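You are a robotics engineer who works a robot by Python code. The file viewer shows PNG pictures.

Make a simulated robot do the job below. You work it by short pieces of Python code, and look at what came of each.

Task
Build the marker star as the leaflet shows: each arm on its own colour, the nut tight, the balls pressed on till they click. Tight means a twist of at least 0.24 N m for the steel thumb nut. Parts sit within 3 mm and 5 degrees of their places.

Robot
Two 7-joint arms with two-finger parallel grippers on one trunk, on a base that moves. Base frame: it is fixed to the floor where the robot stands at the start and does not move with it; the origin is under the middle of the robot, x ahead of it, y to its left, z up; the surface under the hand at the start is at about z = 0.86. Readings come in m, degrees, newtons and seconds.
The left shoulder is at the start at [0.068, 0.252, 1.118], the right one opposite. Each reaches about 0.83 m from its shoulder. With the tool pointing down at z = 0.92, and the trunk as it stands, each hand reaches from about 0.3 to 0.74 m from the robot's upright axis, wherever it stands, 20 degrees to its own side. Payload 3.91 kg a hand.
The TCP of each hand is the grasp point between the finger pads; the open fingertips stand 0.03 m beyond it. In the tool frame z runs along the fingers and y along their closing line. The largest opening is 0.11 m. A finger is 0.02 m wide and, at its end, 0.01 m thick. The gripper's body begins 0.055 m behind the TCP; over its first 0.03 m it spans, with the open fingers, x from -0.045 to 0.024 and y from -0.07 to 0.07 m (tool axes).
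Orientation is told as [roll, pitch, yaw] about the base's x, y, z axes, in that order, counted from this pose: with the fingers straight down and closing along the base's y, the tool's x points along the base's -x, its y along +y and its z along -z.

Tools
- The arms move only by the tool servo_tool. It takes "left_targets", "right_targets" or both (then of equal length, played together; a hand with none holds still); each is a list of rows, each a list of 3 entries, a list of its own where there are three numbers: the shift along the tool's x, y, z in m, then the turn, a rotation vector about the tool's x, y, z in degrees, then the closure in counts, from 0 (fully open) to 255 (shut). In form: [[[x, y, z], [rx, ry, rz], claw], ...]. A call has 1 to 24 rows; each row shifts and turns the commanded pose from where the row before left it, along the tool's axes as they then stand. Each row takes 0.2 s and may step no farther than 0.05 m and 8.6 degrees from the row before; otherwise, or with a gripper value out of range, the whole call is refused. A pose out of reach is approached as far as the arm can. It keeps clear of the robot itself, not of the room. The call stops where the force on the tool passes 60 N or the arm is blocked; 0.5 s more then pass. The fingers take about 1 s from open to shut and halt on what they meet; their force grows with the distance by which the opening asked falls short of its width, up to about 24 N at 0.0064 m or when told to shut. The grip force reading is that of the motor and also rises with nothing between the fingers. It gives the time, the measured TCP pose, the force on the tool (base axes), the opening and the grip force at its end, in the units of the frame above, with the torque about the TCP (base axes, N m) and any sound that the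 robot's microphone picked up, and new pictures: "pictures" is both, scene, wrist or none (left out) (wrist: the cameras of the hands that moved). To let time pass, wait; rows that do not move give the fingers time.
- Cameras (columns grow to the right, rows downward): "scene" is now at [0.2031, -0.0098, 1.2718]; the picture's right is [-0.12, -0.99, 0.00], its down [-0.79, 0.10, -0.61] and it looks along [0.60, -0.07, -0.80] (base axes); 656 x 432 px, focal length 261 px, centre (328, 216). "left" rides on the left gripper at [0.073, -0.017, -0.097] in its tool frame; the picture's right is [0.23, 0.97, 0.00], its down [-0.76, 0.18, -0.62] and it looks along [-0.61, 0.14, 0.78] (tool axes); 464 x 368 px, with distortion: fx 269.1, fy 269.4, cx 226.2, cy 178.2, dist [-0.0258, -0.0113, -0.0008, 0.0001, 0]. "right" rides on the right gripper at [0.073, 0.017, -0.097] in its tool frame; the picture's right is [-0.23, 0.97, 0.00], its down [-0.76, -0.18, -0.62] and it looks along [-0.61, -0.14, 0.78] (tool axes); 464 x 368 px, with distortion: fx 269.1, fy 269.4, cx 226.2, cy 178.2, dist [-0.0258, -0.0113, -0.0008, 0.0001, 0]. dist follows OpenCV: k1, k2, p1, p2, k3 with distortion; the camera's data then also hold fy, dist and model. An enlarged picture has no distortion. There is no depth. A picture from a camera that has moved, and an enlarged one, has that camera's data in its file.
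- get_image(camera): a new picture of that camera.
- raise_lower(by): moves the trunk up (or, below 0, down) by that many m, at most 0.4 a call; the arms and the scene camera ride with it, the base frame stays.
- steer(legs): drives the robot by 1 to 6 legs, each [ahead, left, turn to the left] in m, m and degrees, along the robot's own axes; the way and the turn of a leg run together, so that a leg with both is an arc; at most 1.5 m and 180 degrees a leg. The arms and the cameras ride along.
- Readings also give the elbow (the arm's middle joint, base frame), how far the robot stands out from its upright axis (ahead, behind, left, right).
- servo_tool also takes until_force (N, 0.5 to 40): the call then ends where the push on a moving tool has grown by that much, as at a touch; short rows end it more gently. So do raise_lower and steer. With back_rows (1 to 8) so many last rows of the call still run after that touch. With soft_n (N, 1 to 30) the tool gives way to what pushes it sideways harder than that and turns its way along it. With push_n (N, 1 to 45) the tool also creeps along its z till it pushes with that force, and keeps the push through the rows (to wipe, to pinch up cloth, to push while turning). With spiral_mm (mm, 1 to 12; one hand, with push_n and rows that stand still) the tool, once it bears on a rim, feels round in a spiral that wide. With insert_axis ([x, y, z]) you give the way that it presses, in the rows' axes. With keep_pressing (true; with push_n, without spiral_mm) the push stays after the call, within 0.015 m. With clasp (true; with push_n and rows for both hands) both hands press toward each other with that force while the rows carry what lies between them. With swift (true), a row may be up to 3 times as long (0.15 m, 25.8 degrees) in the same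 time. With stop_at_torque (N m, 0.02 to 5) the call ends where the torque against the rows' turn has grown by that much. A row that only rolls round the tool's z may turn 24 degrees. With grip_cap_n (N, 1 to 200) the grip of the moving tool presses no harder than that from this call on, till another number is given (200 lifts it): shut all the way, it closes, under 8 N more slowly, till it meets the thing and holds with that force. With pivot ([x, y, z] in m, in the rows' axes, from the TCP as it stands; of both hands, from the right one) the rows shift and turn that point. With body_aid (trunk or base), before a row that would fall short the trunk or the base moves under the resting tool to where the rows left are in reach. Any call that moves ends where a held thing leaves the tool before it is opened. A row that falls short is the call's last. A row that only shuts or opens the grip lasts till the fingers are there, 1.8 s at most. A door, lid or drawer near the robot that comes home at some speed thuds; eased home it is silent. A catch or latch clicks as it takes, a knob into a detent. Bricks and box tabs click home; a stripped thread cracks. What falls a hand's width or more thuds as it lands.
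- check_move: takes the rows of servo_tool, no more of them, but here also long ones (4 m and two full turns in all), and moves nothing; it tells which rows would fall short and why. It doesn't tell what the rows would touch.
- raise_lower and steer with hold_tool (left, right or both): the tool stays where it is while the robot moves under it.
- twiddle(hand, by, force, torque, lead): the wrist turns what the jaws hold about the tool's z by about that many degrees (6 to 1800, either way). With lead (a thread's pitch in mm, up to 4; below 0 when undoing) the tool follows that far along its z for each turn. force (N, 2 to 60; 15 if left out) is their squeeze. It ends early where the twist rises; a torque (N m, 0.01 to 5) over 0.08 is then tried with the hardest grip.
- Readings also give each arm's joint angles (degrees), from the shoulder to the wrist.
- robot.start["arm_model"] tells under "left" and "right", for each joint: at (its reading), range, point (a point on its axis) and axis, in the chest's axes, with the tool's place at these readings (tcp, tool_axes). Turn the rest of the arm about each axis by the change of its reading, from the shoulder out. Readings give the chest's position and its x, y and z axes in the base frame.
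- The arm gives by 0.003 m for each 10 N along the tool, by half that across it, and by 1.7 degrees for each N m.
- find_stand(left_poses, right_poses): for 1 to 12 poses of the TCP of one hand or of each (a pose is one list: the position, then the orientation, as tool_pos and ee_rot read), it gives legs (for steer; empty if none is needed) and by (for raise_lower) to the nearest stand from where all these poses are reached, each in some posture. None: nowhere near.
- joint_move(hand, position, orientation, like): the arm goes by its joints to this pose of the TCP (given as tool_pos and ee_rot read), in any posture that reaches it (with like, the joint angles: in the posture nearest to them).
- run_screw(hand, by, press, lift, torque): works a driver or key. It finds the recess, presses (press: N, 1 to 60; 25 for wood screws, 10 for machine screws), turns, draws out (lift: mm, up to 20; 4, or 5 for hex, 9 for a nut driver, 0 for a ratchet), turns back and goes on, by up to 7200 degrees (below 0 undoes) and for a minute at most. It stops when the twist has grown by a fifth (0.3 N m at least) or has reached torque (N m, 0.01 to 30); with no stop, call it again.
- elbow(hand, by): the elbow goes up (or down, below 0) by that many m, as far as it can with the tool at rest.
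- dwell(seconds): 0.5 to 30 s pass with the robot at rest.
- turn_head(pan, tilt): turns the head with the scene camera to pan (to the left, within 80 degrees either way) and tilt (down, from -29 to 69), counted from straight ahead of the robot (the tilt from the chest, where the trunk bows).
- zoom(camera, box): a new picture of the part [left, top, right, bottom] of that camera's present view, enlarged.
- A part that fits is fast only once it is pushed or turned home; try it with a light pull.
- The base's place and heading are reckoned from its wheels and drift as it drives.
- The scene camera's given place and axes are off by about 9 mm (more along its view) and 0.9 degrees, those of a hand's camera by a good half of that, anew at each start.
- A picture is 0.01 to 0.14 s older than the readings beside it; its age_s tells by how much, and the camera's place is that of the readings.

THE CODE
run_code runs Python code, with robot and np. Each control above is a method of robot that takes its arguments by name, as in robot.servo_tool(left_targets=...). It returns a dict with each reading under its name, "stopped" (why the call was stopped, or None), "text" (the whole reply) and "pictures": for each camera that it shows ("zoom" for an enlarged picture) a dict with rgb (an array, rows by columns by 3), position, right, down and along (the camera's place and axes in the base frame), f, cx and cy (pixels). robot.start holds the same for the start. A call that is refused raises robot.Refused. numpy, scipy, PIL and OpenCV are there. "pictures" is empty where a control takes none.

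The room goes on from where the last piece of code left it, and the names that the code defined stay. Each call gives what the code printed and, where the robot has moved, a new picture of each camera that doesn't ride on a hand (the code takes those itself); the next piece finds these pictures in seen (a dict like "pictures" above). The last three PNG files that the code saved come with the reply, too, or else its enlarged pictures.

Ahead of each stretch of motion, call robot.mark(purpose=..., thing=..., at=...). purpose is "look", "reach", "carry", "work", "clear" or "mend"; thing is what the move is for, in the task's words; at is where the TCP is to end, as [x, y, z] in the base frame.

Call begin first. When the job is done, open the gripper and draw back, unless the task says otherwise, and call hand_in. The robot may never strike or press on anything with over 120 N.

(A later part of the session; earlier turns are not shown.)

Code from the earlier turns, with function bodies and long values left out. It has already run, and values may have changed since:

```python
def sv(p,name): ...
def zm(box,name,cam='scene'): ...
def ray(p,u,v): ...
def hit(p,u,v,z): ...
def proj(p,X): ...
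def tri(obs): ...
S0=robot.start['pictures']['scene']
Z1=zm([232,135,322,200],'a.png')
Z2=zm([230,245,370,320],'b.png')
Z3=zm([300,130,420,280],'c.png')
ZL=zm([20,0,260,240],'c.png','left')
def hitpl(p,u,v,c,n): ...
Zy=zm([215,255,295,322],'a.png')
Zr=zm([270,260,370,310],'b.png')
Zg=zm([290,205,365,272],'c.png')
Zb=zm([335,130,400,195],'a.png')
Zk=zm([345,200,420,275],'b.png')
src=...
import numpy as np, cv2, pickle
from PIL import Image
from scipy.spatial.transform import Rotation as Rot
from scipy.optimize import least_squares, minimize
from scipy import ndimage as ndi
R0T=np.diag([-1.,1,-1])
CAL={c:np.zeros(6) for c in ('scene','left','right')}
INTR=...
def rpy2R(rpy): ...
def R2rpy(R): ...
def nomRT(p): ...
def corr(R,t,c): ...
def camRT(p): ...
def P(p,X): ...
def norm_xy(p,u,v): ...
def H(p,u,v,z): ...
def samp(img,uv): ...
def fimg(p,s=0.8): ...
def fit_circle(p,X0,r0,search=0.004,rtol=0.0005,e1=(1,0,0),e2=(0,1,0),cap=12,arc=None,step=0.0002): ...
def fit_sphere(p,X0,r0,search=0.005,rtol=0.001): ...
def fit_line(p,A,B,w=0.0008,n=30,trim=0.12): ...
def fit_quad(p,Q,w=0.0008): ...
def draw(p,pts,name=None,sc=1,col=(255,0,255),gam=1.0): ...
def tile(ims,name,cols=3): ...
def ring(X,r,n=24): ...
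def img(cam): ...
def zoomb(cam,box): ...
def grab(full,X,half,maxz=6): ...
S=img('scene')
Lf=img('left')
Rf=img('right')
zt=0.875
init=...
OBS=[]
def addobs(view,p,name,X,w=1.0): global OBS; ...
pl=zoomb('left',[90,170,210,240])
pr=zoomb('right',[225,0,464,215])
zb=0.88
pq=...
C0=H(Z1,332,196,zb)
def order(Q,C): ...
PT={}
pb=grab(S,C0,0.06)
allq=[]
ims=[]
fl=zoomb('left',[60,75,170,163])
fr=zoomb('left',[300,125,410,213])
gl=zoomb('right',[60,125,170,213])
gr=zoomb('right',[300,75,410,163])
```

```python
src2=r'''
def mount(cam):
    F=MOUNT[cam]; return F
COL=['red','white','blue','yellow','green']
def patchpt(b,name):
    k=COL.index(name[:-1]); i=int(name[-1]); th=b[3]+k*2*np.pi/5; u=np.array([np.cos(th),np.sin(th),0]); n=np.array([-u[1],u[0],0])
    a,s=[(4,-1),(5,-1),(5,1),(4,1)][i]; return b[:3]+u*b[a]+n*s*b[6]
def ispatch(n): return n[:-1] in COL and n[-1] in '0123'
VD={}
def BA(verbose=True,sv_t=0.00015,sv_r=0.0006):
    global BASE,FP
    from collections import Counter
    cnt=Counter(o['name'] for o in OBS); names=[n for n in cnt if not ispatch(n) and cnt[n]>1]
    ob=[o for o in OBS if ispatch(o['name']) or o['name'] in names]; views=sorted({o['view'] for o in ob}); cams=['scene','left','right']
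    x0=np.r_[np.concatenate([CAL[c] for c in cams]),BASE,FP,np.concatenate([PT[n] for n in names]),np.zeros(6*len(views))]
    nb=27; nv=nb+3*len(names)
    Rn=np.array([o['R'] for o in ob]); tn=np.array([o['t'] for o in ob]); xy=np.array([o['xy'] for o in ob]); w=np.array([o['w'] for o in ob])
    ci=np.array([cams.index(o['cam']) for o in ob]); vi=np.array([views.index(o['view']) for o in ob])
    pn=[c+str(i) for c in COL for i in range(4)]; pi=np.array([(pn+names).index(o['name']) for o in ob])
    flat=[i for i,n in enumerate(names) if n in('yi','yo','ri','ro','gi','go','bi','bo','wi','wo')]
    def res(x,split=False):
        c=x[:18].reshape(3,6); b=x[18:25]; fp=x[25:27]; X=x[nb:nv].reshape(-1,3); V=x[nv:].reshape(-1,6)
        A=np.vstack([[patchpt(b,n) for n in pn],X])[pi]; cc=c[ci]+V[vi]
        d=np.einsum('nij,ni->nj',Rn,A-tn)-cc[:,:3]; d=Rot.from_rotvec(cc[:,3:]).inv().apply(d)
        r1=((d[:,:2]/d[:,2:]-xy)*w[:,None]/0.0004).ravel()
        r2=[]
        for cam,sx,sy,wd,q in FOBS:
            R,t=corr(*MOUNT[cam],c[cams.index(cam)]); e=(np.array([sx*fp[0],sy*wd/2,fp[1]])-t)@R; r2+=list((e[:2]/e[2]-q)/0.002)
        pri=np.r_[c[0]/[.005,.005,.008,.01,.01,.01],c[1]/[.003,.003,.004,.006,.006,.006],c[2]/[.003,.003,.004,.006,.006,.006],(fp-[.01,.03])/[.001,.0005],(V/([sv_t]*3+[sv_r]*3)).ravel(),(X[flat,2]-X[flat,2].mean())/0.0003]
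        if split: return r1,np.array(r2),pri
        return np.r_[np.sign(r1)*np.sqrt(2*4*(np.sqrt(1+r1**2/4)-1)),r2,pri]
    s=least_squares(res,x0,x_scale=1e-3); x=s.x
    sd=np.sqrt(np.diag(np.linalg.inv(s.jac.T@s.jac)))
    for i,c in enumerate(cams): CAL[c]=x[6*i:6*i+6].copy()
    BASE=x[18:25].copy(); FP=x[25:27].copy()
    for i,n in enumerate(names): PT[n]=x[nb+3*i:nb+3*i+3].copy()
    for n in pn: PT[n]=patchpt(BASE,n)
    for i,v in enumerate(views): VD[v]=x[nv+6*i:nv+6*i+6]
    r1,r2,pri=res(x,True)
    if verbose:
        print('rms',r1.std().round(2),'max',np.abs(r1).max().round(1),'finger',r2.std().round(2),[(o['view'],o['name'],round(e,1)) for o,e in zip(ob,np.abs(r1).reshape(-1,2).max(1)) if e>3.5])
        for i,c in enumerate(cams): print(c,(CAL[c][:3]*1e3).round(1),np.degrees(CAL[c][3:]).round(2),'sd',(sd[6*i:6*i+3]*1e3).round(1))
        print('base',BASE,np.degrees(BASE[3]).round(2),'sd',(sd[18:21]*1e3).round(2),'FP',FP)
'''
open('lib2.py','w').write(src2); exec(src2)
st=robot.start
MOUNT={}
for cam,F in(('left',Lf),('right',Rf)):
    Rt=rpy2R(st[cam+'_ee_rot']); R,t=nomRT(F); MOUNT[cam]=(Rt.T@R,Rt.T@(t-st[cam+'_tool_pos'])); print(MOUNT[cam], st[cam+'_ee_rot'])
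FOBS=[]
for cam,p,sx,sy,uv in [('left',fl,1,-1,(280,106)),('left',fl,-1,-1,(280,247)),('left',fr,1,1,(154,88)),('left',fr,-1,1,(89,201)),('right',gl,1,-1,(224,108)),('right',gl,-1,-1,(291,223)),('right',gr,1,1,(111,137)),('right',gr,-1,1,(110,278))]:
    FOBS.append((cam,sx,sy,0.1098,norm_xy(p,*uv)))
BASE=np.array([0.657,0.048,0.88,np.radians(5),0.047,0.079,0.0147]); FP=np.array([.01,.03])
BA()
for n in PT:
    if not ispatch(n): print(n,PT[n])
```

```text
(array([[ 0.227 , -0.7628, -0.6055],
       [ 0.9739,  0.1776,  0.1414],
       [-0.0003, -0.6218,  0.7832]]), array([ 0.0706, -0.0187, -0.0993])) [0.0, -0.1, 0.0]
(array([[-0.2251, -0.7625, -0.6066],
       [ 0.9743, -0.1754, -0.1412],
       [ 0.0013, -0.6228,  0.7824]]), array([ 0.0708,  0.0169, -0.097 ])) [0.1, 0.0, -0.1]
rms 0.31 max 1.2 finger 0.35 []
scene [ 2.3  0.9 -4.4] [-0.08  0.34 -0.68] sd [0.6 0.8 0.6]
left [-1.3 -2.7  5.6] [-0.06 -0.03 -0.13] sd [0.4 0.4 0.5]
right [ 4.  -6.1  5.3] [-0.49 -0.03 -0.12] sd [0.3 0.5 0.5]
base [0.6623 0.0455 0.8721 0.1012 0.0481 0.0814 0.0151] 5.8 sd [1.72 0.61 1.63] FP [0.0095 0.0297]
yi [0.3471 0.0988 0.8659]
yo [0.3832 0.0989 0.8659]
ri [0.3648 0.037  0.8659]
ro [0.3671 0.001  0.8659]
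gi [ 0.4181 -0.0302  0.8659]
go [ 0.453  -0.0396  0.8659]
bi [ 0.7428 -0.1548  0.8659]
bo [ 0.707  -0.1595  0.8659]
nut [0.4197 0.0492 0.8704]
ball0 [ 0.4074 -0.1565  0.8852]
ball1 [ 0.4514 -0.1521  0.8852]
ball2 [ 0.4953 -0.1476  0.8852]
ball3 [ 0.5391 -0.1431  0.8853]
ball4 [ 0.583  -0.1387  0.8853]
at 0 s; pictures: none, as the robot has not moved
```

```python
src3=r'''
from scipy.spatial.transform import Slerp
def Ryaw(yaw,roll=0,pitch=0): return rpy2R([roll,pitch,yaw])
def claw(w): return int(round(np.clip(255*(1-w/0.11),0,255)))
def meas(hand): return np.array(LAST[hand+'_tool_pos'],float), rpy2R(LAST[hand+'_ee_rot'])
def torows(p0,R0,poses):
    rows=[]
    for p,R,c in poses:
        rows.append([[float(v) for v in R0.T@(p-p0)],[float(v) for v in Rot.from_matrix(R0.T@R).as_rotvec(degrees=True)],int(c)]); p0,R0=p,R
    return rows
def plan(hand,way,step=0.035,astep=8.0,blend=0.02,start=None,ease=True):
    """way: list of (pos, rpy (yaw unwrapped), claw). smooth corner-rounded path"""
    p0,rpy0,c0=start or CMD[hand]
    K=np.array([np.r_[p0,rpy0,c0]]+[np.r_[p,(r if np.ndim(r) else [0,0,r]),c] for p,r,c in way],float)
    def cost(D): return np.maximum(np.linalg.norm(D[:,:3],axis=1)/step,np.linalg.norm(D[:,3:6],axis=1)/astep)+1e-9
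    pts=[K[0]]
    for i in range(1,len(K)-1):
        a,b,c=K[i-1],K[i],K[i+1]; la=np.linalg.norm((b-a)[:3]); lc=np.linalg.norm((c-b)[:3])
        A=b+(a-b)*min(.5,blend/max(la,1e-6)); C=b+(c-b)*min(.5,blend/max(lc,1e-6))
        for s in np.linspace(0,1,9): pts.append((1-s)**2*A+2*s*(1-s)*b+s*s*C)
    pts.append(K[-1]); pts=np.array(pts); s=np.r_[0,np.cumsum(cost(np.diff(pts,axis=0)))]
    n=max(1,int(np.ceil(s[-1]-1e-6))); wts=np.ones(n)
    if ease and n>=3: wts=np.r_[.55,np.ones(n-1),.45]
    tt=np.cumsum(wts)/wts.sum()*s[-1]
    return [np.array([np.interp(t,s,pts[:,j]) for j in range(7)]) for t in tt]
def k2rows(hand,Ks,start=None):
    p0,rpy0,c0=start or CMD[hand]
    return torows(np.array(p0),rpy2R(rpy0),[(k[:3],rpy2R(k[3:6]),round(k[6])) for k in Ks])
def show(hand,r=None):
    r=r or LAST
    print(hand,'t',r['time'],'pos',np.array(r[hand+'_tool_pos']),'rot',r[hand+'_ee_rot'],'cmd',CMD[hand][0],np.round(CMD[hand][1],1),'F',r[hand+'_force'],'T',r[hand+'_wrist_torque'],'w',r[hand+'_grip_width'],'gf',r[hand+'_gripper_force'],'stop',r['stopped'],{k:r[k] for k in r if k not in robot.start and k!='pictures'})
def run(hand,Ks,quiet=False,**kw):
    global LAST
    for i in range(0,len(Ks),24):
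        part=Ks[i:i+24]; r=robot.servo_tool(**{hand+'_targets':k2rows(hand,part)},**kw); LAST=r
        k=part[-1]; CMD[hand]=(k[:3].copy(),k[3:6].copy(),round(k[6]))
        if r['stopped']: break
    if not quiet: show(hand)
    return r
def go(hand,way,step=0.035,astep=8.0,blend=0.02,**kw): return run(hand,plan(hand,way,step,astep,blend),**kw)
def chk(hand,way):
    Ks=[np.r_[p,(r if np.ndim(r) else [0,0,r]),c] for p,r,c in way]
    print(robot.check_move(**{hand+'_targets':k2rows(hand,Ks)})['text'])
def grip(hand,c,n=1,**kw):
    p,r,_=CMD[hand]; return run(hand,[np.r_[p,r,c]]*n,**kw)
def mark(purpose,thing,at): robot.mark(purpose=purpose,thing=thing,at=[float(v) for v in at])
'''
open('lib3.py','w').write(src3); exec(src3)
LAST=robot.start
CMD={h:(np.array(st[h+'_tool_pos'],float),np.array([0.,0,0]),0) for h in('left','right')}
def TH(c): return BASE[3]+COL.index(c)*2*np.pi/5
def onbase(c,r,dz=0): return BASE[:3]+np.array([r*np.cos(TH(c)),r*np.sin(TH(c)),dz])
chk('left',[([.365,.099,.95],0,150),([.365,.099,.89],0,150),([.365,.099,.95],0,150),(onbase('yellow',.047,.08),-138,150),(onbase('yellow',.047,.03),-138,150),([.367,0,.95],-88,150),([.367,0,.89],-88,150),(onbase('red',.07,.08),6,150),(onbase('red',.07,.03),6,150),(onbase('red',.145,.05),6,150)])
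chk('right',[([.70,-.16,1.19],8,150),([.70,-.16,.89],8,150),([.72,-.37,1.0],8,150),([.75,-.37,.89],8,150)])
print(robot.find_stand(right_poses=[[.75,-.37,.89,0,0,0],[.75,-.37,1.2,0,0,0],[.662,.045,.92,0,0,0]])['text'])
```

```text
left hand would fall short: row 8, 9, 10 (row 8: the arm is stretched; short by 0.059 m and 15.0 degrees; no clear posture reaches the last pose from here; it does with the base 0.2 m ahead and 0.0 to the left; with body_aid the robot looks for a place from which the rows are in reach)
right hand would fall short: row 1, 2, 3, 4 (row 1: joint 6, 7 at its end (1 is at the shoulder); short by 0.053 m and 1.0 degrees; no clear posture reaches the last pose from here; it does with the base 0.1 m ahead and 0.0 to the left; with body_aid the robot looks for a place from which the rows are in reach)
legs: [[0.075, -0.075, 0.0], [0.0, 0.0, 60.0]]
by: 0.1
at 0 s; pictures: scene
```

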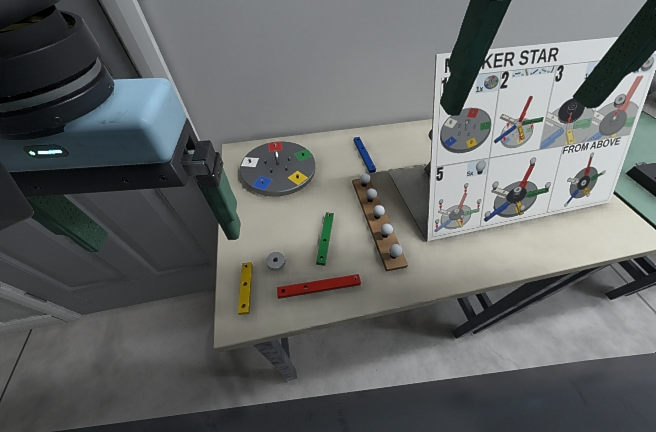

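```python
src4=r'''
AM=robot.start['arm_model']
def chest(r=None):
    r=r or LAST; return np.array(r['chest axes'],float).T,np.array(r['chest position'],float)
def FK(hand,q,ch):
    m=AM[hand]; R=np.eye(3); t=np.zeros(3); J=[]
    for i in range(7):
        p=R@np.array(m['point'][i])+t; a=R@np.array(m['axis'][i]); J.append(p)
        Q=Rot.from_rotvec(a/np.linalg.norm(a)*np.radians(q[i]-m['at'][i])).as_matrix(); R=Q@R; t=Q@(t-p)+p
    tcp=R@np.array(m['tcp'])+t; Rt=R@np.array(m['tool_axes']).T
    return ch[0]@tcp+ch[1],ch[0]@Rt,np.array(J)@ch[0].T+ch[1]
def IK(hand,p,R,ch,q0):
    lim=np.array(AM[hand]['range']); q0=np.clip(q0,lim[:,0]+1.1,lim[:,1]-1.1)
    def f(q):
        a,b,_=FK(hand,q,ch); return np.r_[(a-p)*1e3,Rot.from_matrix(b@R.T).as_rotvec(degrees=True)*2,(q-q0)*0.003]
    s=least_squares(f,q0,bounds=(lim[:,0]+1,lim[:,1]-1),max_nfev=60); return s.x,np.linalg.norm(s.fun[:6])
'''
open('lib4.py','w').write(src4); exec(src4)
for h in('left','right'):
    a,b,J=FK(h,st[h+'_joint angles'],chest()); print(a,R2rpy(b)); print(J)
    print(np.linalg.norm(J[3]-J[1]),np.linalg.norm(J[5]-J[3]))
print(hit(S0,290,380,0),hit(S0,455,335,0),hit(S0,608,297,0))
for dx,dy in[(0.05,0),(0.08,0),(0.10,0),(0.12,0),(0.15,0)]:
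    ch=(chest()[0],chest()[1]+[dx,dy,0]); out=[]
    for h,p,y in[('left',onbase('red',.047,.08),6),('left',onbase('red',.047,.031),6),('left',onbase('red',.145,.05),6),('right',onbase('red',.145,.05),6),('right',[.70,-.16,.89],8),('left',[.70,-.16,.89],8),('right',[.76,-.38,.89],8),('right',[.662,.045,.92],8),('left',[.42,.05,.89],0),('left',[.407,-.156,.91],-80),('right',[.407,-.156,.91],-80)]:
        q,e=IK(h,np.array(p),Ryaw(y),ch,np.array(st[h+'_joint angles'])); out.append((round(e),round(q[3])))
    print(dx,dy,out)
```

```text
[0.3456 0.118  1.101 ] [ 0.0572  0.0259 -0.0272]
[[0.0673 0.1815 1.1188]
 [0.0673 0.2515 1.1188]
 [0.1488 0.3062 1.1368]
 [0.3518 0.4103 1.1929]
 [0.3685 0.317  1.2326]
 [0.3457 0.1177 1.2911]
 [0.3457 0.1178 1.2361]]
0.3341942114945135 0.30871712136542917
[ 0.3854 -0.1953  1.1922] [-0.0037 -0.0495 -0.0119]
[[ 0.0673 -0.1825  1.1188]
 [ 0.0673 -0.2525  1.1188]
 [ 0.1346 -0.3197  1.1491]
 [ 0.3049 -0.4556  1.237 ]
 [ 0.3466 -0.3804  1.2932]
 [ 0.3852 -0.1953  1.3822]
 [ 0.3853 -0.1953  1.3272]]
0.334187312136953 0.30862732599310305
[0.3366 0.1328 0.    ] [ 0.4216 -0.6176  0.    ] [ 0.4993 -1.4428  0.    ]
0.05 0 [(0, 37), (0, 37), (38, 11), (61, 11), (0, 57), (41, 26), (22, 40), (0, 41), (0, 122), (0, 89), (0, 134)]
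0.08 0 [(0, 54), (0, 54), (23, 11), (46, 11), (0, 69), (29, 29), (11, 47), (0, 55), (0, 127), (0, 93), (0, 140)]
0.1 0 [(0, 63), (0, 62), (13, 11), (36, 11), (0, 76), (22, 31), (5, 52), (0, 63), (0, 130), (0, 96), (1, 143)]
0.12 0 [(0, 70), (0, 70), (3, 11), (26, 11), (0, 82), (15, 34), (0, 58), (0, 70), (0, 133), (0, 99), (11, 143)]
0.15 0 [(0, 79), (0, 79), (0, 42), (13, 12), (0, 91), (6, 38), (0, 70), (0, 78), (0, 138), (0, 102), (25, 143)]
at 0 s; pictures: none, as the robot has not moved
```

```python
def barpose(k,s):
    a,b=PT[k+'i'],PT[k+'o']; u=(b-a)*[1,1,0]; u/=np.linalg.norm(u); return (a+b)/2+u*(s-0.018),np.degrees(np.arctan2(u[1],u[0]))
g,yaw=barpose('y',0.024); print(g,yaw)
mark('reach','yellow arm',[g[0],g[1],0.889])
r=go('left',[([g[0],g[1],0.98],yaw,claw(.04)),([g[0],g[1],0.925],yaw,claw(.04))])
print(r['text'])
F=img('left'); draw(F,[PT[n] for n in PT],'a.png',2)
def camtool(F):
    R,t=nomRT(F); Rt=R@NOM[F['cam']][0].T; return t-Rt@NOM[F['cam']][1],Rt
NOM={}
for cam,s in(('left',1),('right',-1)):
    M=np.array([[.2262*s,-.7626,-.606],[.974,.1768*s,.1413*s],[0,-.6223,.7828]]); U,_,V=np.linalg.svd(M); NOM[cam]=(U@V,np.array([.073,-.017*s,-.097]))
a,b=camtool(F); print(a,R2rpy(b)); a,b,_=FK('left',r['left_joint angles'],chest()); print(a,R2rpy(b))
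```

```text
[0.3712 0.0989 0.8659] 0.12456170221089995
left t 1.9 pos [0.3718 0.0996 0.9263] rot [0.0, -0.2, 0.0] cmd [0.3712 0.0989 0.925 ] [0.  0.  0.1] F [0.2, 0.2, -1.2] T [-0.02, 0.02, -0.01] w 0.041 gf 0.1 stop None {"left joints allow a turn about the tool's z of": [260.0, -70.0]}
time: 1.9
left_tool_pos: [0.3718, 0.0996, 0.9263]
left_ee_rot: [0.0, -0.2, 0.0]
left_force: [0.2, 0.2, -1.2]
left_wrist_torque: [-0.02, 0.02, -0.01]
left_grip_width: 0.041
left_gripper_force: 0.1
left_joint angles: [116.2, 32.7, -88.2, 127.1, 88.7, -91.8, 94.3]
left_elbow: [0.3624, 0.4074, 1.1096]
right_tool_pos: [0.3847, -0.195, 1.1904]
right_ee_rot: [0.1, 0.0, -0.1]
right_force: [0.3, -0.4, -0.4]
right_wrist_torque: [0.01, 0.01, -0.01]
right_grip_width: 0.1098
right_gripper_force: 0.0
right_joint angles: [142.6, 42.3, -70.7, 110.0, -58.1, 115.1, -101.8]
right_elbow: [0.3046, -0.4562, 1.2343]
left joints allow a turn about the tool's z of: [260.0, -70.0]
trunk travel left (down, up): [-0.382, 0.132]
robot x, y, heading: [0.0023, -0.0004, -0.1]
stands out: [0.435, 0.297, 0.468, 0.528]
chest position: [0.0497, -0.0006, 1.1287]
chest axes: [[0.88, 0.0, -0.4751], [0.0, 1.0, 0.0], [0.4751, 0.0, 0.88]]
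head pan, tilt: [-6.9, 52.7]
[0.3728 0.0984 0.9263] [ 0.1052 -0.3776  0.034 ]
[0.3708 0.0981 0.9269] [ 0.1828 -0.2449 -0.0496]
at 2 s; pictures: scene, a.png
```

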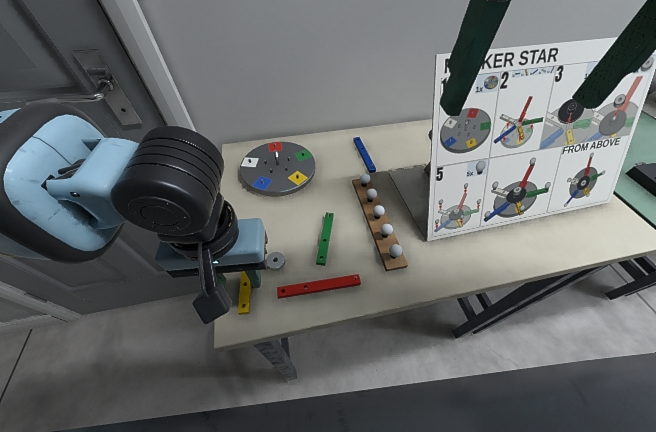

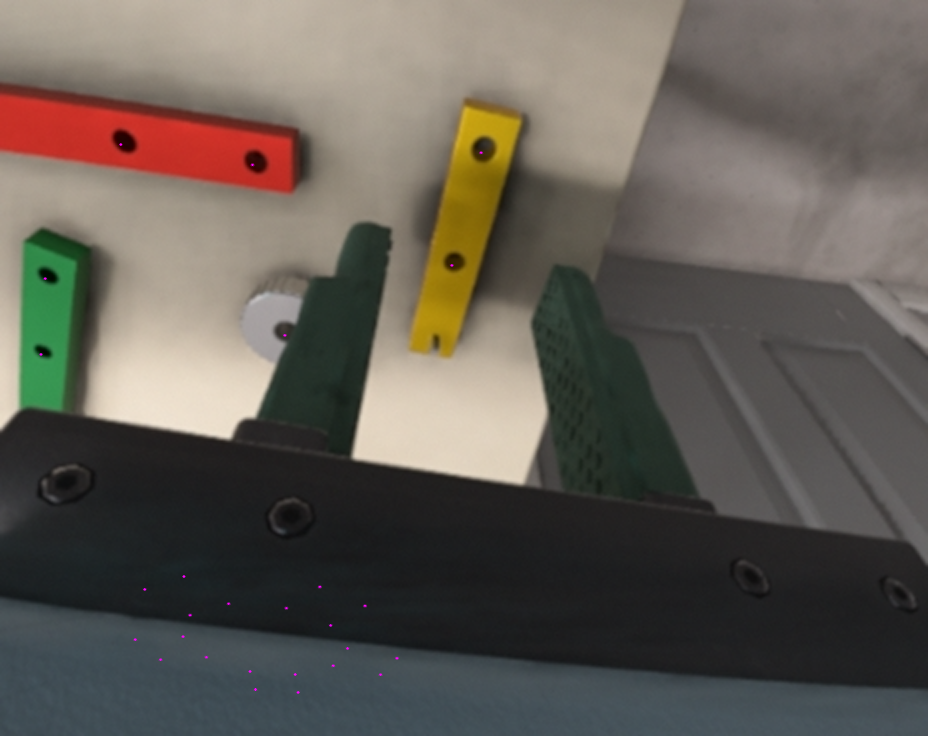

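```python
MOUNT=NOM
rr=robot.get_image(camera='left'); print(rr['text'], rr['pictures']['left']['position'],F['position'], seen['scene']['position'],S['position'],img('right')['position'],Rf['position'])
HR={'y':.0036,'r':.0033,'g':.0033,'b':.0033,'w':.0033}
def obs_holes(view,F,names,search=0.002,png='a.png'):
    ims=[]
    for n in names:
        p=grab(F,PT[n],0.012); o=fit_circle(p,PT[n],HR[n[0]] if n!='nut' else .0045,search); print(view,n,o[0],np.round(o[1:4],5),((o[0]-PT[n])*1e3).round(1))
        if o[3]>0.6: addobs(view,p,n,o[0],0.5 if F['cam']!='scene' else 1)
        ims.append(cv2.resize(draw(p,[o[4][::2],o[0]]),None,fx=.7,fy=.7))
    if png: tile(ims,png,3)
obs_holes('L1',F,['yi','yo','ri','ro','gi','go'])
BA(sv_t=0.0007,sv_r=0.002)
print({k:(v[:3]*1e3).round(1).tolist()+np.degrees(v[3:]).round(2).tolist() for k,v in VD.items()})
for n in('yi','yo','ri','ro','gi','go'): print(n,PT[n])
fl=zoomb('left',[150,90,310,217]); sv(fl,'b.png')
```

```text
taken [0.2992 0.0812 1.0228] [0.2992 0.0812 1.0228] [ 0.2029 -0.0099  1.2723] [ 0.2031 -0.0098  1.2718] [ 0.3139 -0.1781  1.2874] [ 0.3139 -0.1781  1.2874]
L1 yi [0.3463 0.0996 0.8659] [0.0037 0.     0.7639] [-0.8  0.7  0. ]
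L1 yo [0.3823 0.0997 0.8659] [0.0036 0.0001 0.8472] [-0.9  0.8  0. ]
L1 ri [0.3639 0.0382 0.8659] [0.0034 0.     1.    ] [-0.9  1.2  0. ]
L1 ro [0.3662 0.0023 0.8659] [0.0034 0.     1.    ] [-0.9  1.3  0. ]
L1 gi [ 0.4169 -0.0288  0.8659] [0.0033 0.     1.    ] [-1.2  1.4  0. ]
L1 go [ 0.4517 -0.0382  0.8659] [0.0033 0.     1.    ] [-1.3  1.4  0. ]
rms 0.31 max 1.2 finger 0.28 []
scene [ 3.1 -1.6 -3.5] [-0.09  0.25 -0.74] sd [1.  1.1 1.1]
left [-3.7  0.2  5.2] [-0.02  0.1  -0.2 ] sd [0.4 0.5 0.5]
right [ 4.1 -4.3  6.6] [-0.45  0.07 -0.17] sd [0.4 0.5 0.5]
base [0.6636 0.0452 0.8738 0.1029 0.048  0.0812 0.0151] 5.9 sd [1.69 0.79 1.4 ] FP [0.0095 0.0298]
{'L0': [0.3, -0.5, 0.4, 0.0, 0.03, 0.05], 'R0': [-0.0, 0.2, -0.1, -0.08, -0.02, -0.01], 'S0': [0.1, -0.0, -0.0, -0.0, 0.01, -0.03], 'L1': [-0.2, 0.3, -0.2, 0.0, 0.0, 0.0]}
yi [0.349  0.0978 0.8677]
yo [0.385  0.098  0.8677]
ri [0.3667 0.0362 0.8677]
ro [0.369  0.0002 0.8677]
gi [ 0.42   -0.0308  0.8678]
go [ 0.4548 -0.0401  0.8678]
at 2 s; pictures: a.png, b.png
```

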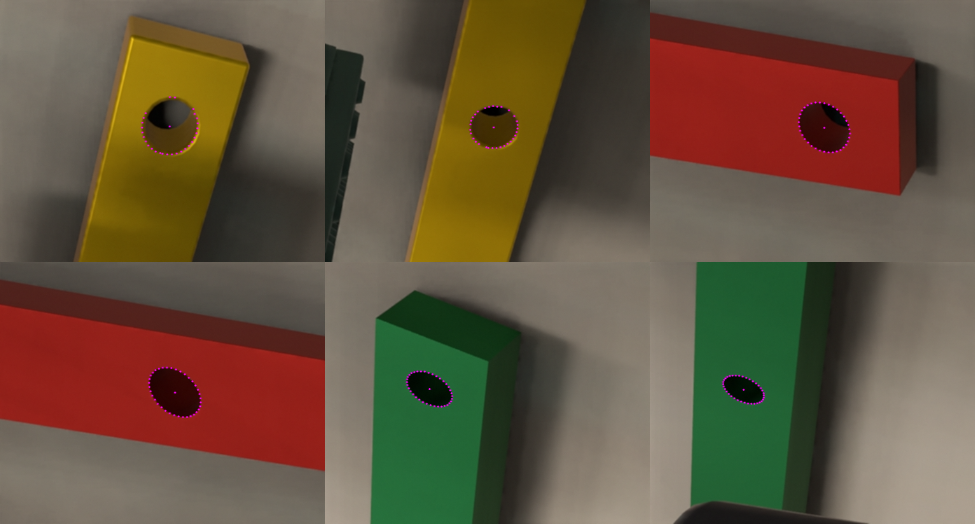

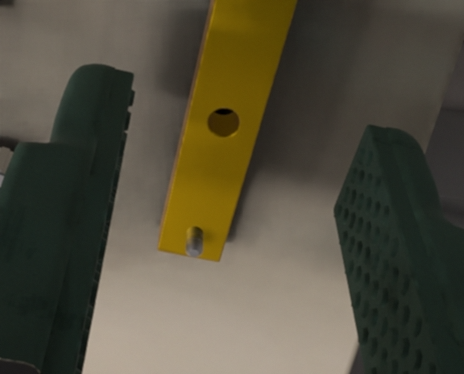

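```python
for sx,sy,uv in[(1,-1,(134,73)),(1,1,(368,125)),(-1,1,(334,209))]: FOBS.append(('left',sx,sy,0.041,norm_xy(fl,*uv)))
BA(sv_t=0.0005,sv_r=0.001)
g,yaw=barpose('y',0.024); a,b=camtool(F); off=a-CMD['left'][0]; print(g,yaw,off)
tgt=np.array([g[0],g[1],g[2]-0.008+0.0298+0.0012])-off
LOG=[]
def log(hand,F):
    a,b=camtool(F); LOG.append((hand,CMD[hand][0].copy(),CMD[hand][1].copy(),np.array(LAST[hand+'_tool_pos']),np.array(LAST[hand+'_ee_rot']),a,R2rpy(b)))
    print('camtool',a,R2rpy(b).round(2),'cam-cmd',((a-CMD[hand][0])*1e3).round(1),'read-cmd',((np.array(LAST[hand+'_tool_pos'])-CMD[hand][0])*1e3).round(1))
log('left',F)
Ks=plan('left',[(tgt,yaw,claw(.032))],step=0.012)
Ks+=[np.r_[tgt,0,0,yaw,255]]
run('left',Ks)
F=img('left'); log('left',F); draw(F,[PT[n] for n in PT],'b.png',2)
obs_holes('L2',F,['ri','ro','gi','go'])
```

```text
rms 0.31 max 1.1 finger 0.71 []
scene [ 3.2 -1.6 -3.3] [-0.09  0.26 -0.76] sd [0.8 0.9 0.9]
left [-3.8  0.1  5.5] [-0.01  0.12 -0.17] sd [0.3 0.4 0.5]
right [ 4.2 -4.5  6.6] [-0.54  0.03 -0.17] sd [0.3 0.5 0.5]
base [0.6641 0.0452 0.8732 0.1029 0.0481 0.0813 0.0151] 5.9 sd [1.41 0.63 1.21] FP [0.0095 0.0298]
[0.3731 0.0979 0.8672] 0.2543831453049041 [ 0.0017 -0.0005  0.0013]
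camtool [0.3728 0.0984 0.9263] [ 0.11 -0.38  0.03] cam-cmd [ 1.7 -0.5  1.3] read-cmd [0.6 0.7 1.3]
left t 3.7 pos [0.3722 0.0981 0.8909] rot [0.0, 0.0, -0.1] cmd [0.3715 0.0984 0.8889] [0.  0.  0.3] F [-0.4, -1.6, 3.6] T [-0.02, 0.11, 0.04] w 0.0153 gf 23.9 stop None {"left joints allow a turn about the tool's z of": [260.0, -80.0]}
camtool [0.3726 0.0971 0.8901] [ 0.08 -0.04  0.04] cam-cmd [ 1.2 -1.3  1.1] read-cmd [ 0.7 -0.3  2. ]
L2 ri [0.3662 0.0364 0.8673] [0.0034 0.     1.    ] [-0.7  0.2  0. ]
L2 ro [0.3684 0.0006 0.8673] [0.0034 0.     1.    ] [-0.8  0.5  0. ]
L2 gi [ 0.4202 -0.0309  0.8673] [0.0033 1.     0.    ] [0. 0. 0.]
L2 go [ 0.4555 -0.0383  0.8673] [0.0037 0.0001 0.1944] [0.5 1.8 0. ]
at 4 s; pictures: scene, b.png, a.png
```

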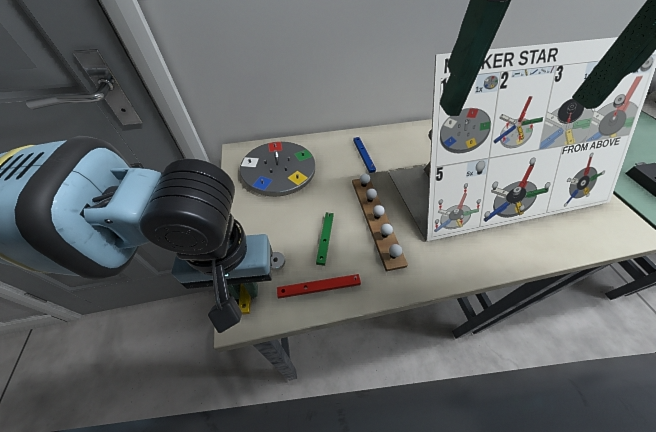

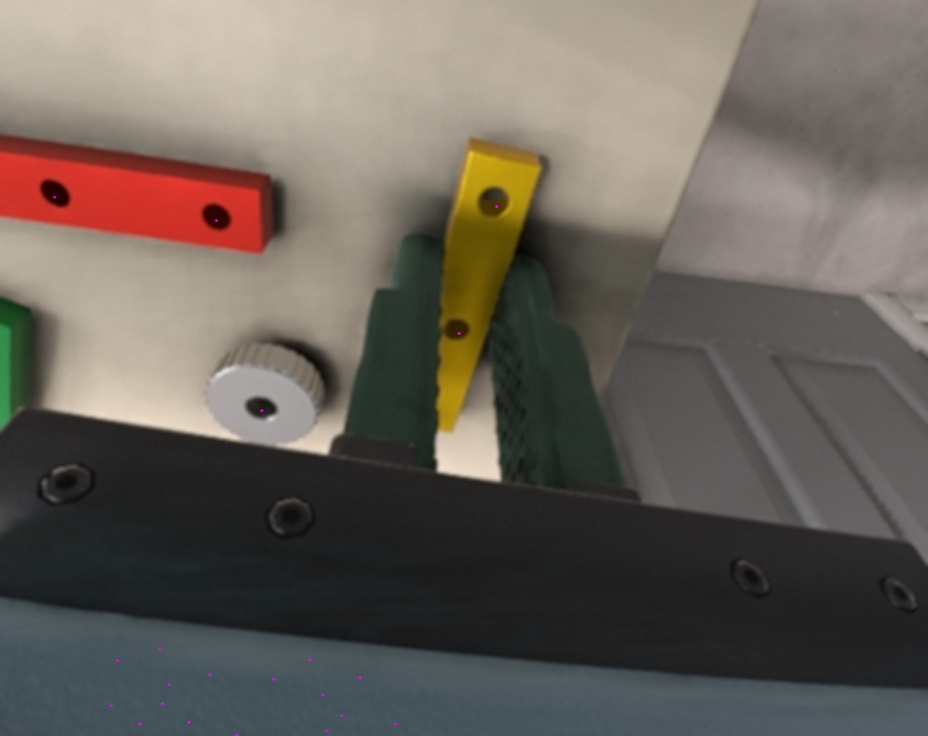

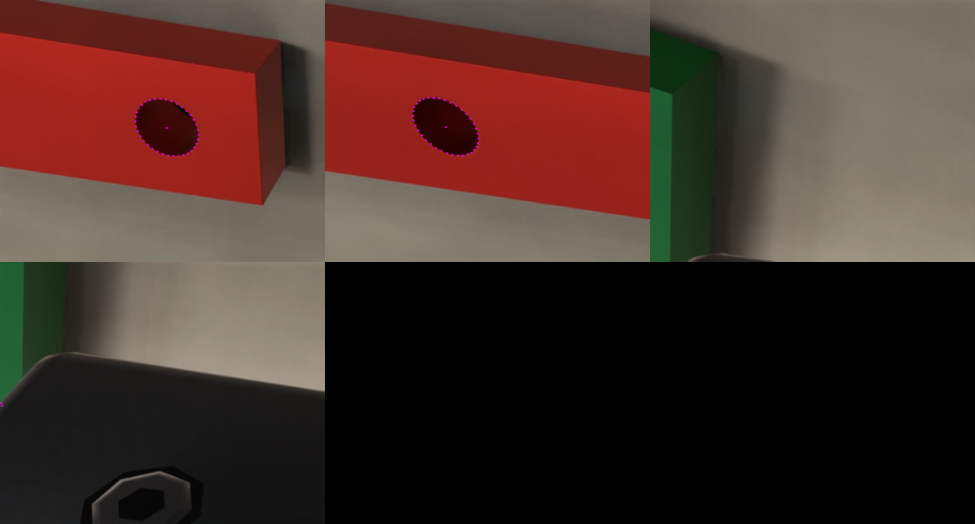

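```python
def toolRT(F):
    a,b=camtool(F); return b,a
def held_holes(F,k,guess,search=0.002,png='a.png'):
    Rt,t=toolRT(F); out=[]; ims=[]
    for q in guess:
        X=t+Rt@q; p=grab(F,X,0.012); o=fit_circle(p,X,HR[k],search,e1=Rt[:,0],e2=Rt[:,1]); out.append(Rt.T@(o[0]-t)); print('hole',(out[-1]*1e3).round(2),np.round(o[1:4],5))
        ims.append(draw(p,[o[4][::2],o[0]]))
    if png: tile(ims,png)
    print('spacing',np.linalg.norm(out[0]-out[1]).round(5)); return np.array(out)
Rt,t=toolRT(F)
HH=held_holes(F,'y',[Rt.T@(PT[n]-t) for n in('yi','yo')],png=None)
tg=onbase('yellow',0.029+0.024,0.03+0.024); yaw=np.degrees(TH('yellow'))-360
mark('carry','yellow arm',onbase('yellow',0.053,0.03))
p0=CMD['left'][0]
go('left',[(p0+[0,0,.03],0,255),(p0+[0.03,-0.005,.065],-15,255),(tg+[-0.01,0,.025],yaw+5,255),(tg,yaw,255)],astep=8.2)
F=img('left'); log('left',F); draw(F,[PT[n] for n in PT if n[:2] not in('yi','yo')],'b.png',2)
HH=held_holes(F,'y',HH)
```

```text
hole [24.3  -0.05 22.85] [0.0037 0.     0.7639]
hole [-11.78   0.06  22.82] [0.0036 0.     0.5556]
spacing 0.03608
left t 8.0 pos [0.6244 0.0113 0.9292] rot [0.1, 0.1, -138.1] cmd [0.6246 0.0098 0.9272] [   0.     0.  -138.1] F [-0.3, 0.4, -0.9] T [0.06, -0.06, -0.01] w 0.0153 gf 24.1 stop None {"left joints allow a turn about the tool's z of": [80.0, -260.0]}
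camtool [0.6248 0.0094 0.9287] [   0.09   -0.03 -138.01] cam-cmd [ 0.2 -0.4  1.5] read-cmd [-0.2  1.5  2. ]
hole [24.28  0.04 22.85] [0.0034 0.     0.8194]
hole [-11.8    0.28  22.82] [0.0037 0.     0.875 ]
spacing 0.03608
at 8 s; pictures: scene, b.png, a.png
```

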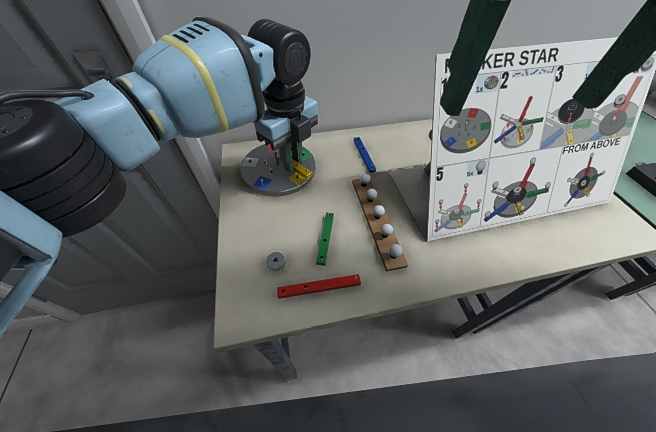

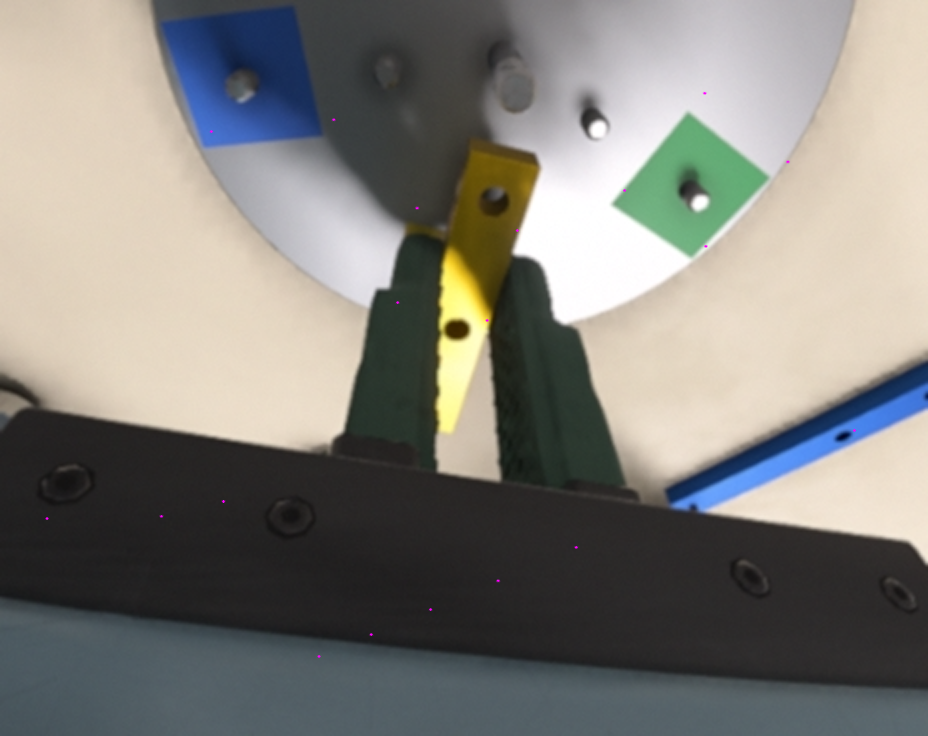

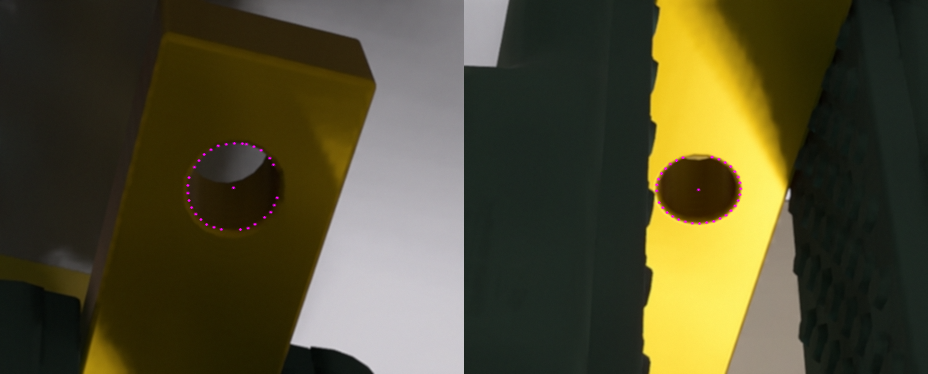

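```python
ims=[]
for n,q in[('blue',[(163,22),(294,6),(323,135),(204,148)]),('green',[(689,111),(770,177),(692,258),(611,203)])]:
    Q=order(np.array([H(F,uv[0]/2-.25,uv[1]/2-.25,BASE[2]) for uv in q]),BASE[:3]); p=grab(F,Q.mean(0),0.028); Q,s=fit_quad(p,Q,0.001); print(n,Q.mean(0),s,((Q-[PT[n+str(i)] for i in range(4)])*1e3).round(1).tolist())
    for i in range(4): addobs('L3',p,f'{n}{i}',Q[i],0.7)
    ims.append(draw(p,[Q]))
pc=zoomb('left',[175,0,325,119]); ims.append(pc['rgb'])
tile(ims,'b.png')
obs_holes('L3',F,['bo'],0.007,png=None)
BA(sv_t=0.0007,sv_r=0.002)
print({k:(v[:3]*1e3).round(1).tolist()+np.degrees(v[3:]).round(2).tolist() for k,v in VD.items()})
S=img('scene'); ps=grab(S,onbase('yellow',0.035,0.01),0.03); draw(ps,[PT[n] for n in PT],'c.png',1.5)
```

```text
blue [0.6029 0.0758 0.8732] [np.float64(1.0), np.float64(1.0), np.float64(1.0), np.float64(1.0)] [[-5.4, -1.8, 0.0], [-5.3, -2.0, 0.0], [-5.2, -1.9, 0.0], [-5.2, -1.8, 0.0]]
green [ 0.6852 -0.016   0.8732] [np.float64(1.0), np.float64(1.0), np.float64(1.0), np.float64(1.0)] [[-5.0, -2.0, 0.0], [-5.0, -2.2, 0.0], [-5.1, -2.1, 0.0], [-5.1, -2.1, 0.0]]
L3 bo [ 0.7043 -0.1615  0.8672] [0.0035 0.0001 1.    ] [-4.5 -2.1  0. ]
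rms 0.42 max 1.3 finger 0.75 []
scene [ 2.8 -0.9 -2.6] [-0.13  0.31 -0.64] sd [1. 1. 1.]
left [-3.3  0.2  5.2] [ 0.01 -0.09 -0.15] sd [0.3 0.4 0.5]
right [ 4.2 -3.8  6.7] [-0.24  0.04 -0.18] sd [0.4 0.5 0.5]
base [0.6599 0.0443 0.8753 0.1008 0.0477 0.0805 0.0149] 5.77 sd [0.65 0.53 0.78] FP [0.0095 0.0298]
{'L0': [0.2, -1.1, 0.8, 0.05, 0.04, 0.09], 'R0': [0.2, -0.1, -0.0, -0.04, -0.0, 0.01], 'S0': [0.1, -0.0, -0.0, -0.01, 0.01, -0.03], 'L1': [-0.3, -0.1, -0.6, 0.04, -0.02, 0.03], 'L2': [-0.4, 0.2, -0.6, -0.0, -0.05, -0.01], 'L3': [0.3, -0.5, -0.8, 0.02, -0.0, 0.01]}
at 8 s; pictures: b.png, c.png
```

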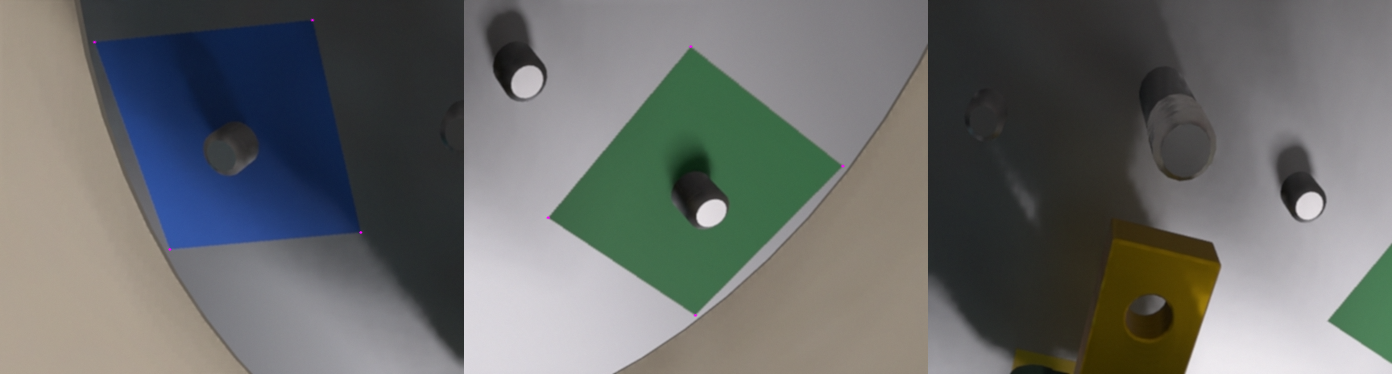

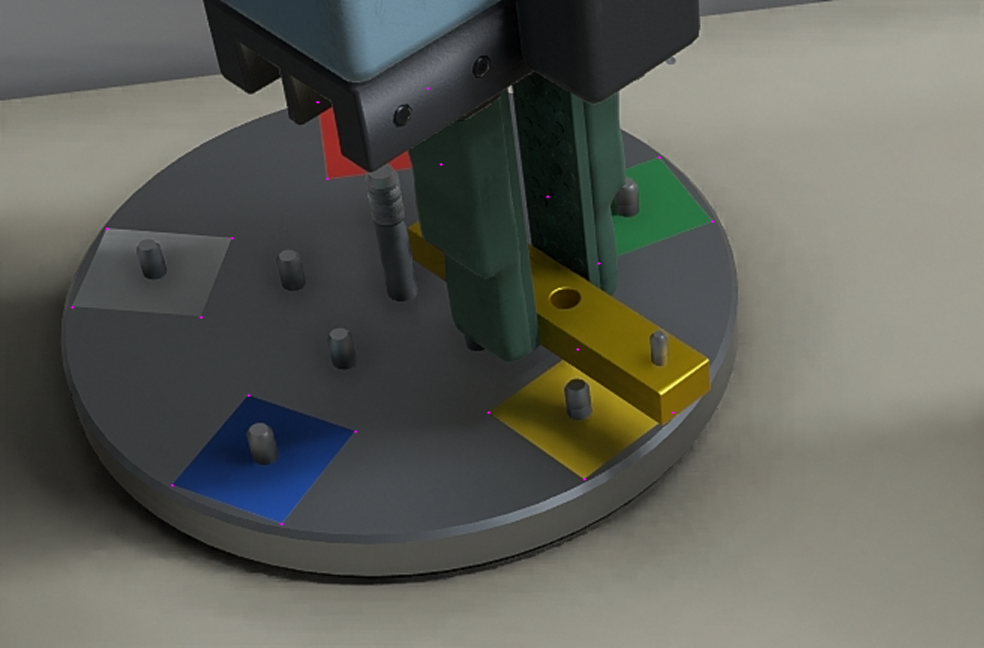

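```python
def camRT(p):
    R,t=nomRT(p); return corr(R,t,CAL[p['cam']]+(VD.get(p.get('view'),0) if 'vd' not in p else p['vd']))
def toolRT(F):
    R,t=camRT(F); Rm,tm=corr(*NOM[F['cam']],CAL[F['cam']]); Rt=R@Rm.T; return Rt,t-Rt@tm
_grab=grab
def grab(full,X,half,maxz=6):
    p=_grab(full,X,half,maxz)
    for k in('view','vd'):
        if k in full: p[k]=full[k]
    return p
F['view']='L3'; pb['view']='S0'; Z1['view']='S0'
ims=[];sp=[]
for c,r,nm in[('green',.028,'pgi'),('green',.064,'pgo'),('blue',.064,'pbo'),('blue',.028,'pbi')]:
    X=onbase(c,r,.0085); p=grab(F,X,.008); o=fit_circle(p,X,.0018,.0012,0.00025); addobs('L3',p,nm,o[0],.5); ims.append(draw(p,[o[4][::2]])); 
    o2=fit_circle(Z1,X,.0018,.0015,0.00025); addobs('S0',Z1,nm,o2[0],.5); sp.append(o2[4][::4]); PT[nm]=X
    print(nm,((o[0]-X)*1e3).round(2),np.round(o[1:4],4),((o2[0]-X)*1e3).round(2),np.round(o2[1:4],4))
tile(ims,'a.png',4); draw(Z1,sp,'b.png',2)
BA(sv_t=0.001,sv_r=0.002)
for nm in('pgi','pgo','pbi','pbo'):
    d=PT[nm]-BASE[:3]; print(nm,np.linalg.norm(d[:2]).round(5),np.degrees(np.arctan2(d[1],d[0])-BASE[3]).round(2),d[2].round(5))
for k in 'yrgb': print(k,np.linalg.norm(PT[k+'i']-PT[k+'o']),PT[k+'i'])
```

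```text
pgi [ 0.04 -0.05  0.  ] [0.0021 0.     1.    ] [0.32 0.13 0.  ] [0.0021 0.0001 0.8889]
pgo [-0.06  0.11  0.  ] [0.0021 0.     1.    ] [0.12 0.24 0.  ] [0.0022 0.0001 0.7639]
pbo [ 0.28 -0.21  0.  ] [0.0021 0.     0.5139] [ 0.68 -0.13  0.  ] [0.0021 0.0001 0.9028]
pbi [ 0.15 -0.16  0.  ] [0.0021 0.     0.8056] [ 0.43 -0.07  0.  ] [0.0021 0.0001 0.8889]
rms 0.38 max 1.3 finger 0.72 []
scene [ 2.8 -0.8 -2.4] [-0.11  0.3  -0.67] sd [1.2 1.3 1.3]
left [-3.3  0.1  5.3] [-0.02 -0.06 -0.18] sd [0.3 0.4 0.5]
right [ 4.2 -3.9  6.7] [-0.28  0.04 -0.19] sd [0.4 0.5 0.5]
base [0.66   0.0444 0.8753 0.1015 0.0477 0.0806 0.0149] 5.81 sd [0.86 0.65 0.92] FP [0.0095 0.0298]
pgi 0.02796 -71.89 0.00878
pgo 0.06376 -71.99 0.00869
pbi 0.02777 144.03 0.00871
pbo 0.06356 143.98 0.00876
y 0.035780274195576396 [0.3481 0.0972 0.8687]
r 0.03585000346531905 [0.3656 0.036  0.8688]
g 0.03580642483108672 [ 0.4184 -0.0307  0.8689]
b 0.0356340384862188 [ 0.74   -0.154   0.8688]
at 8 s; pictures: a.png, b.png
```

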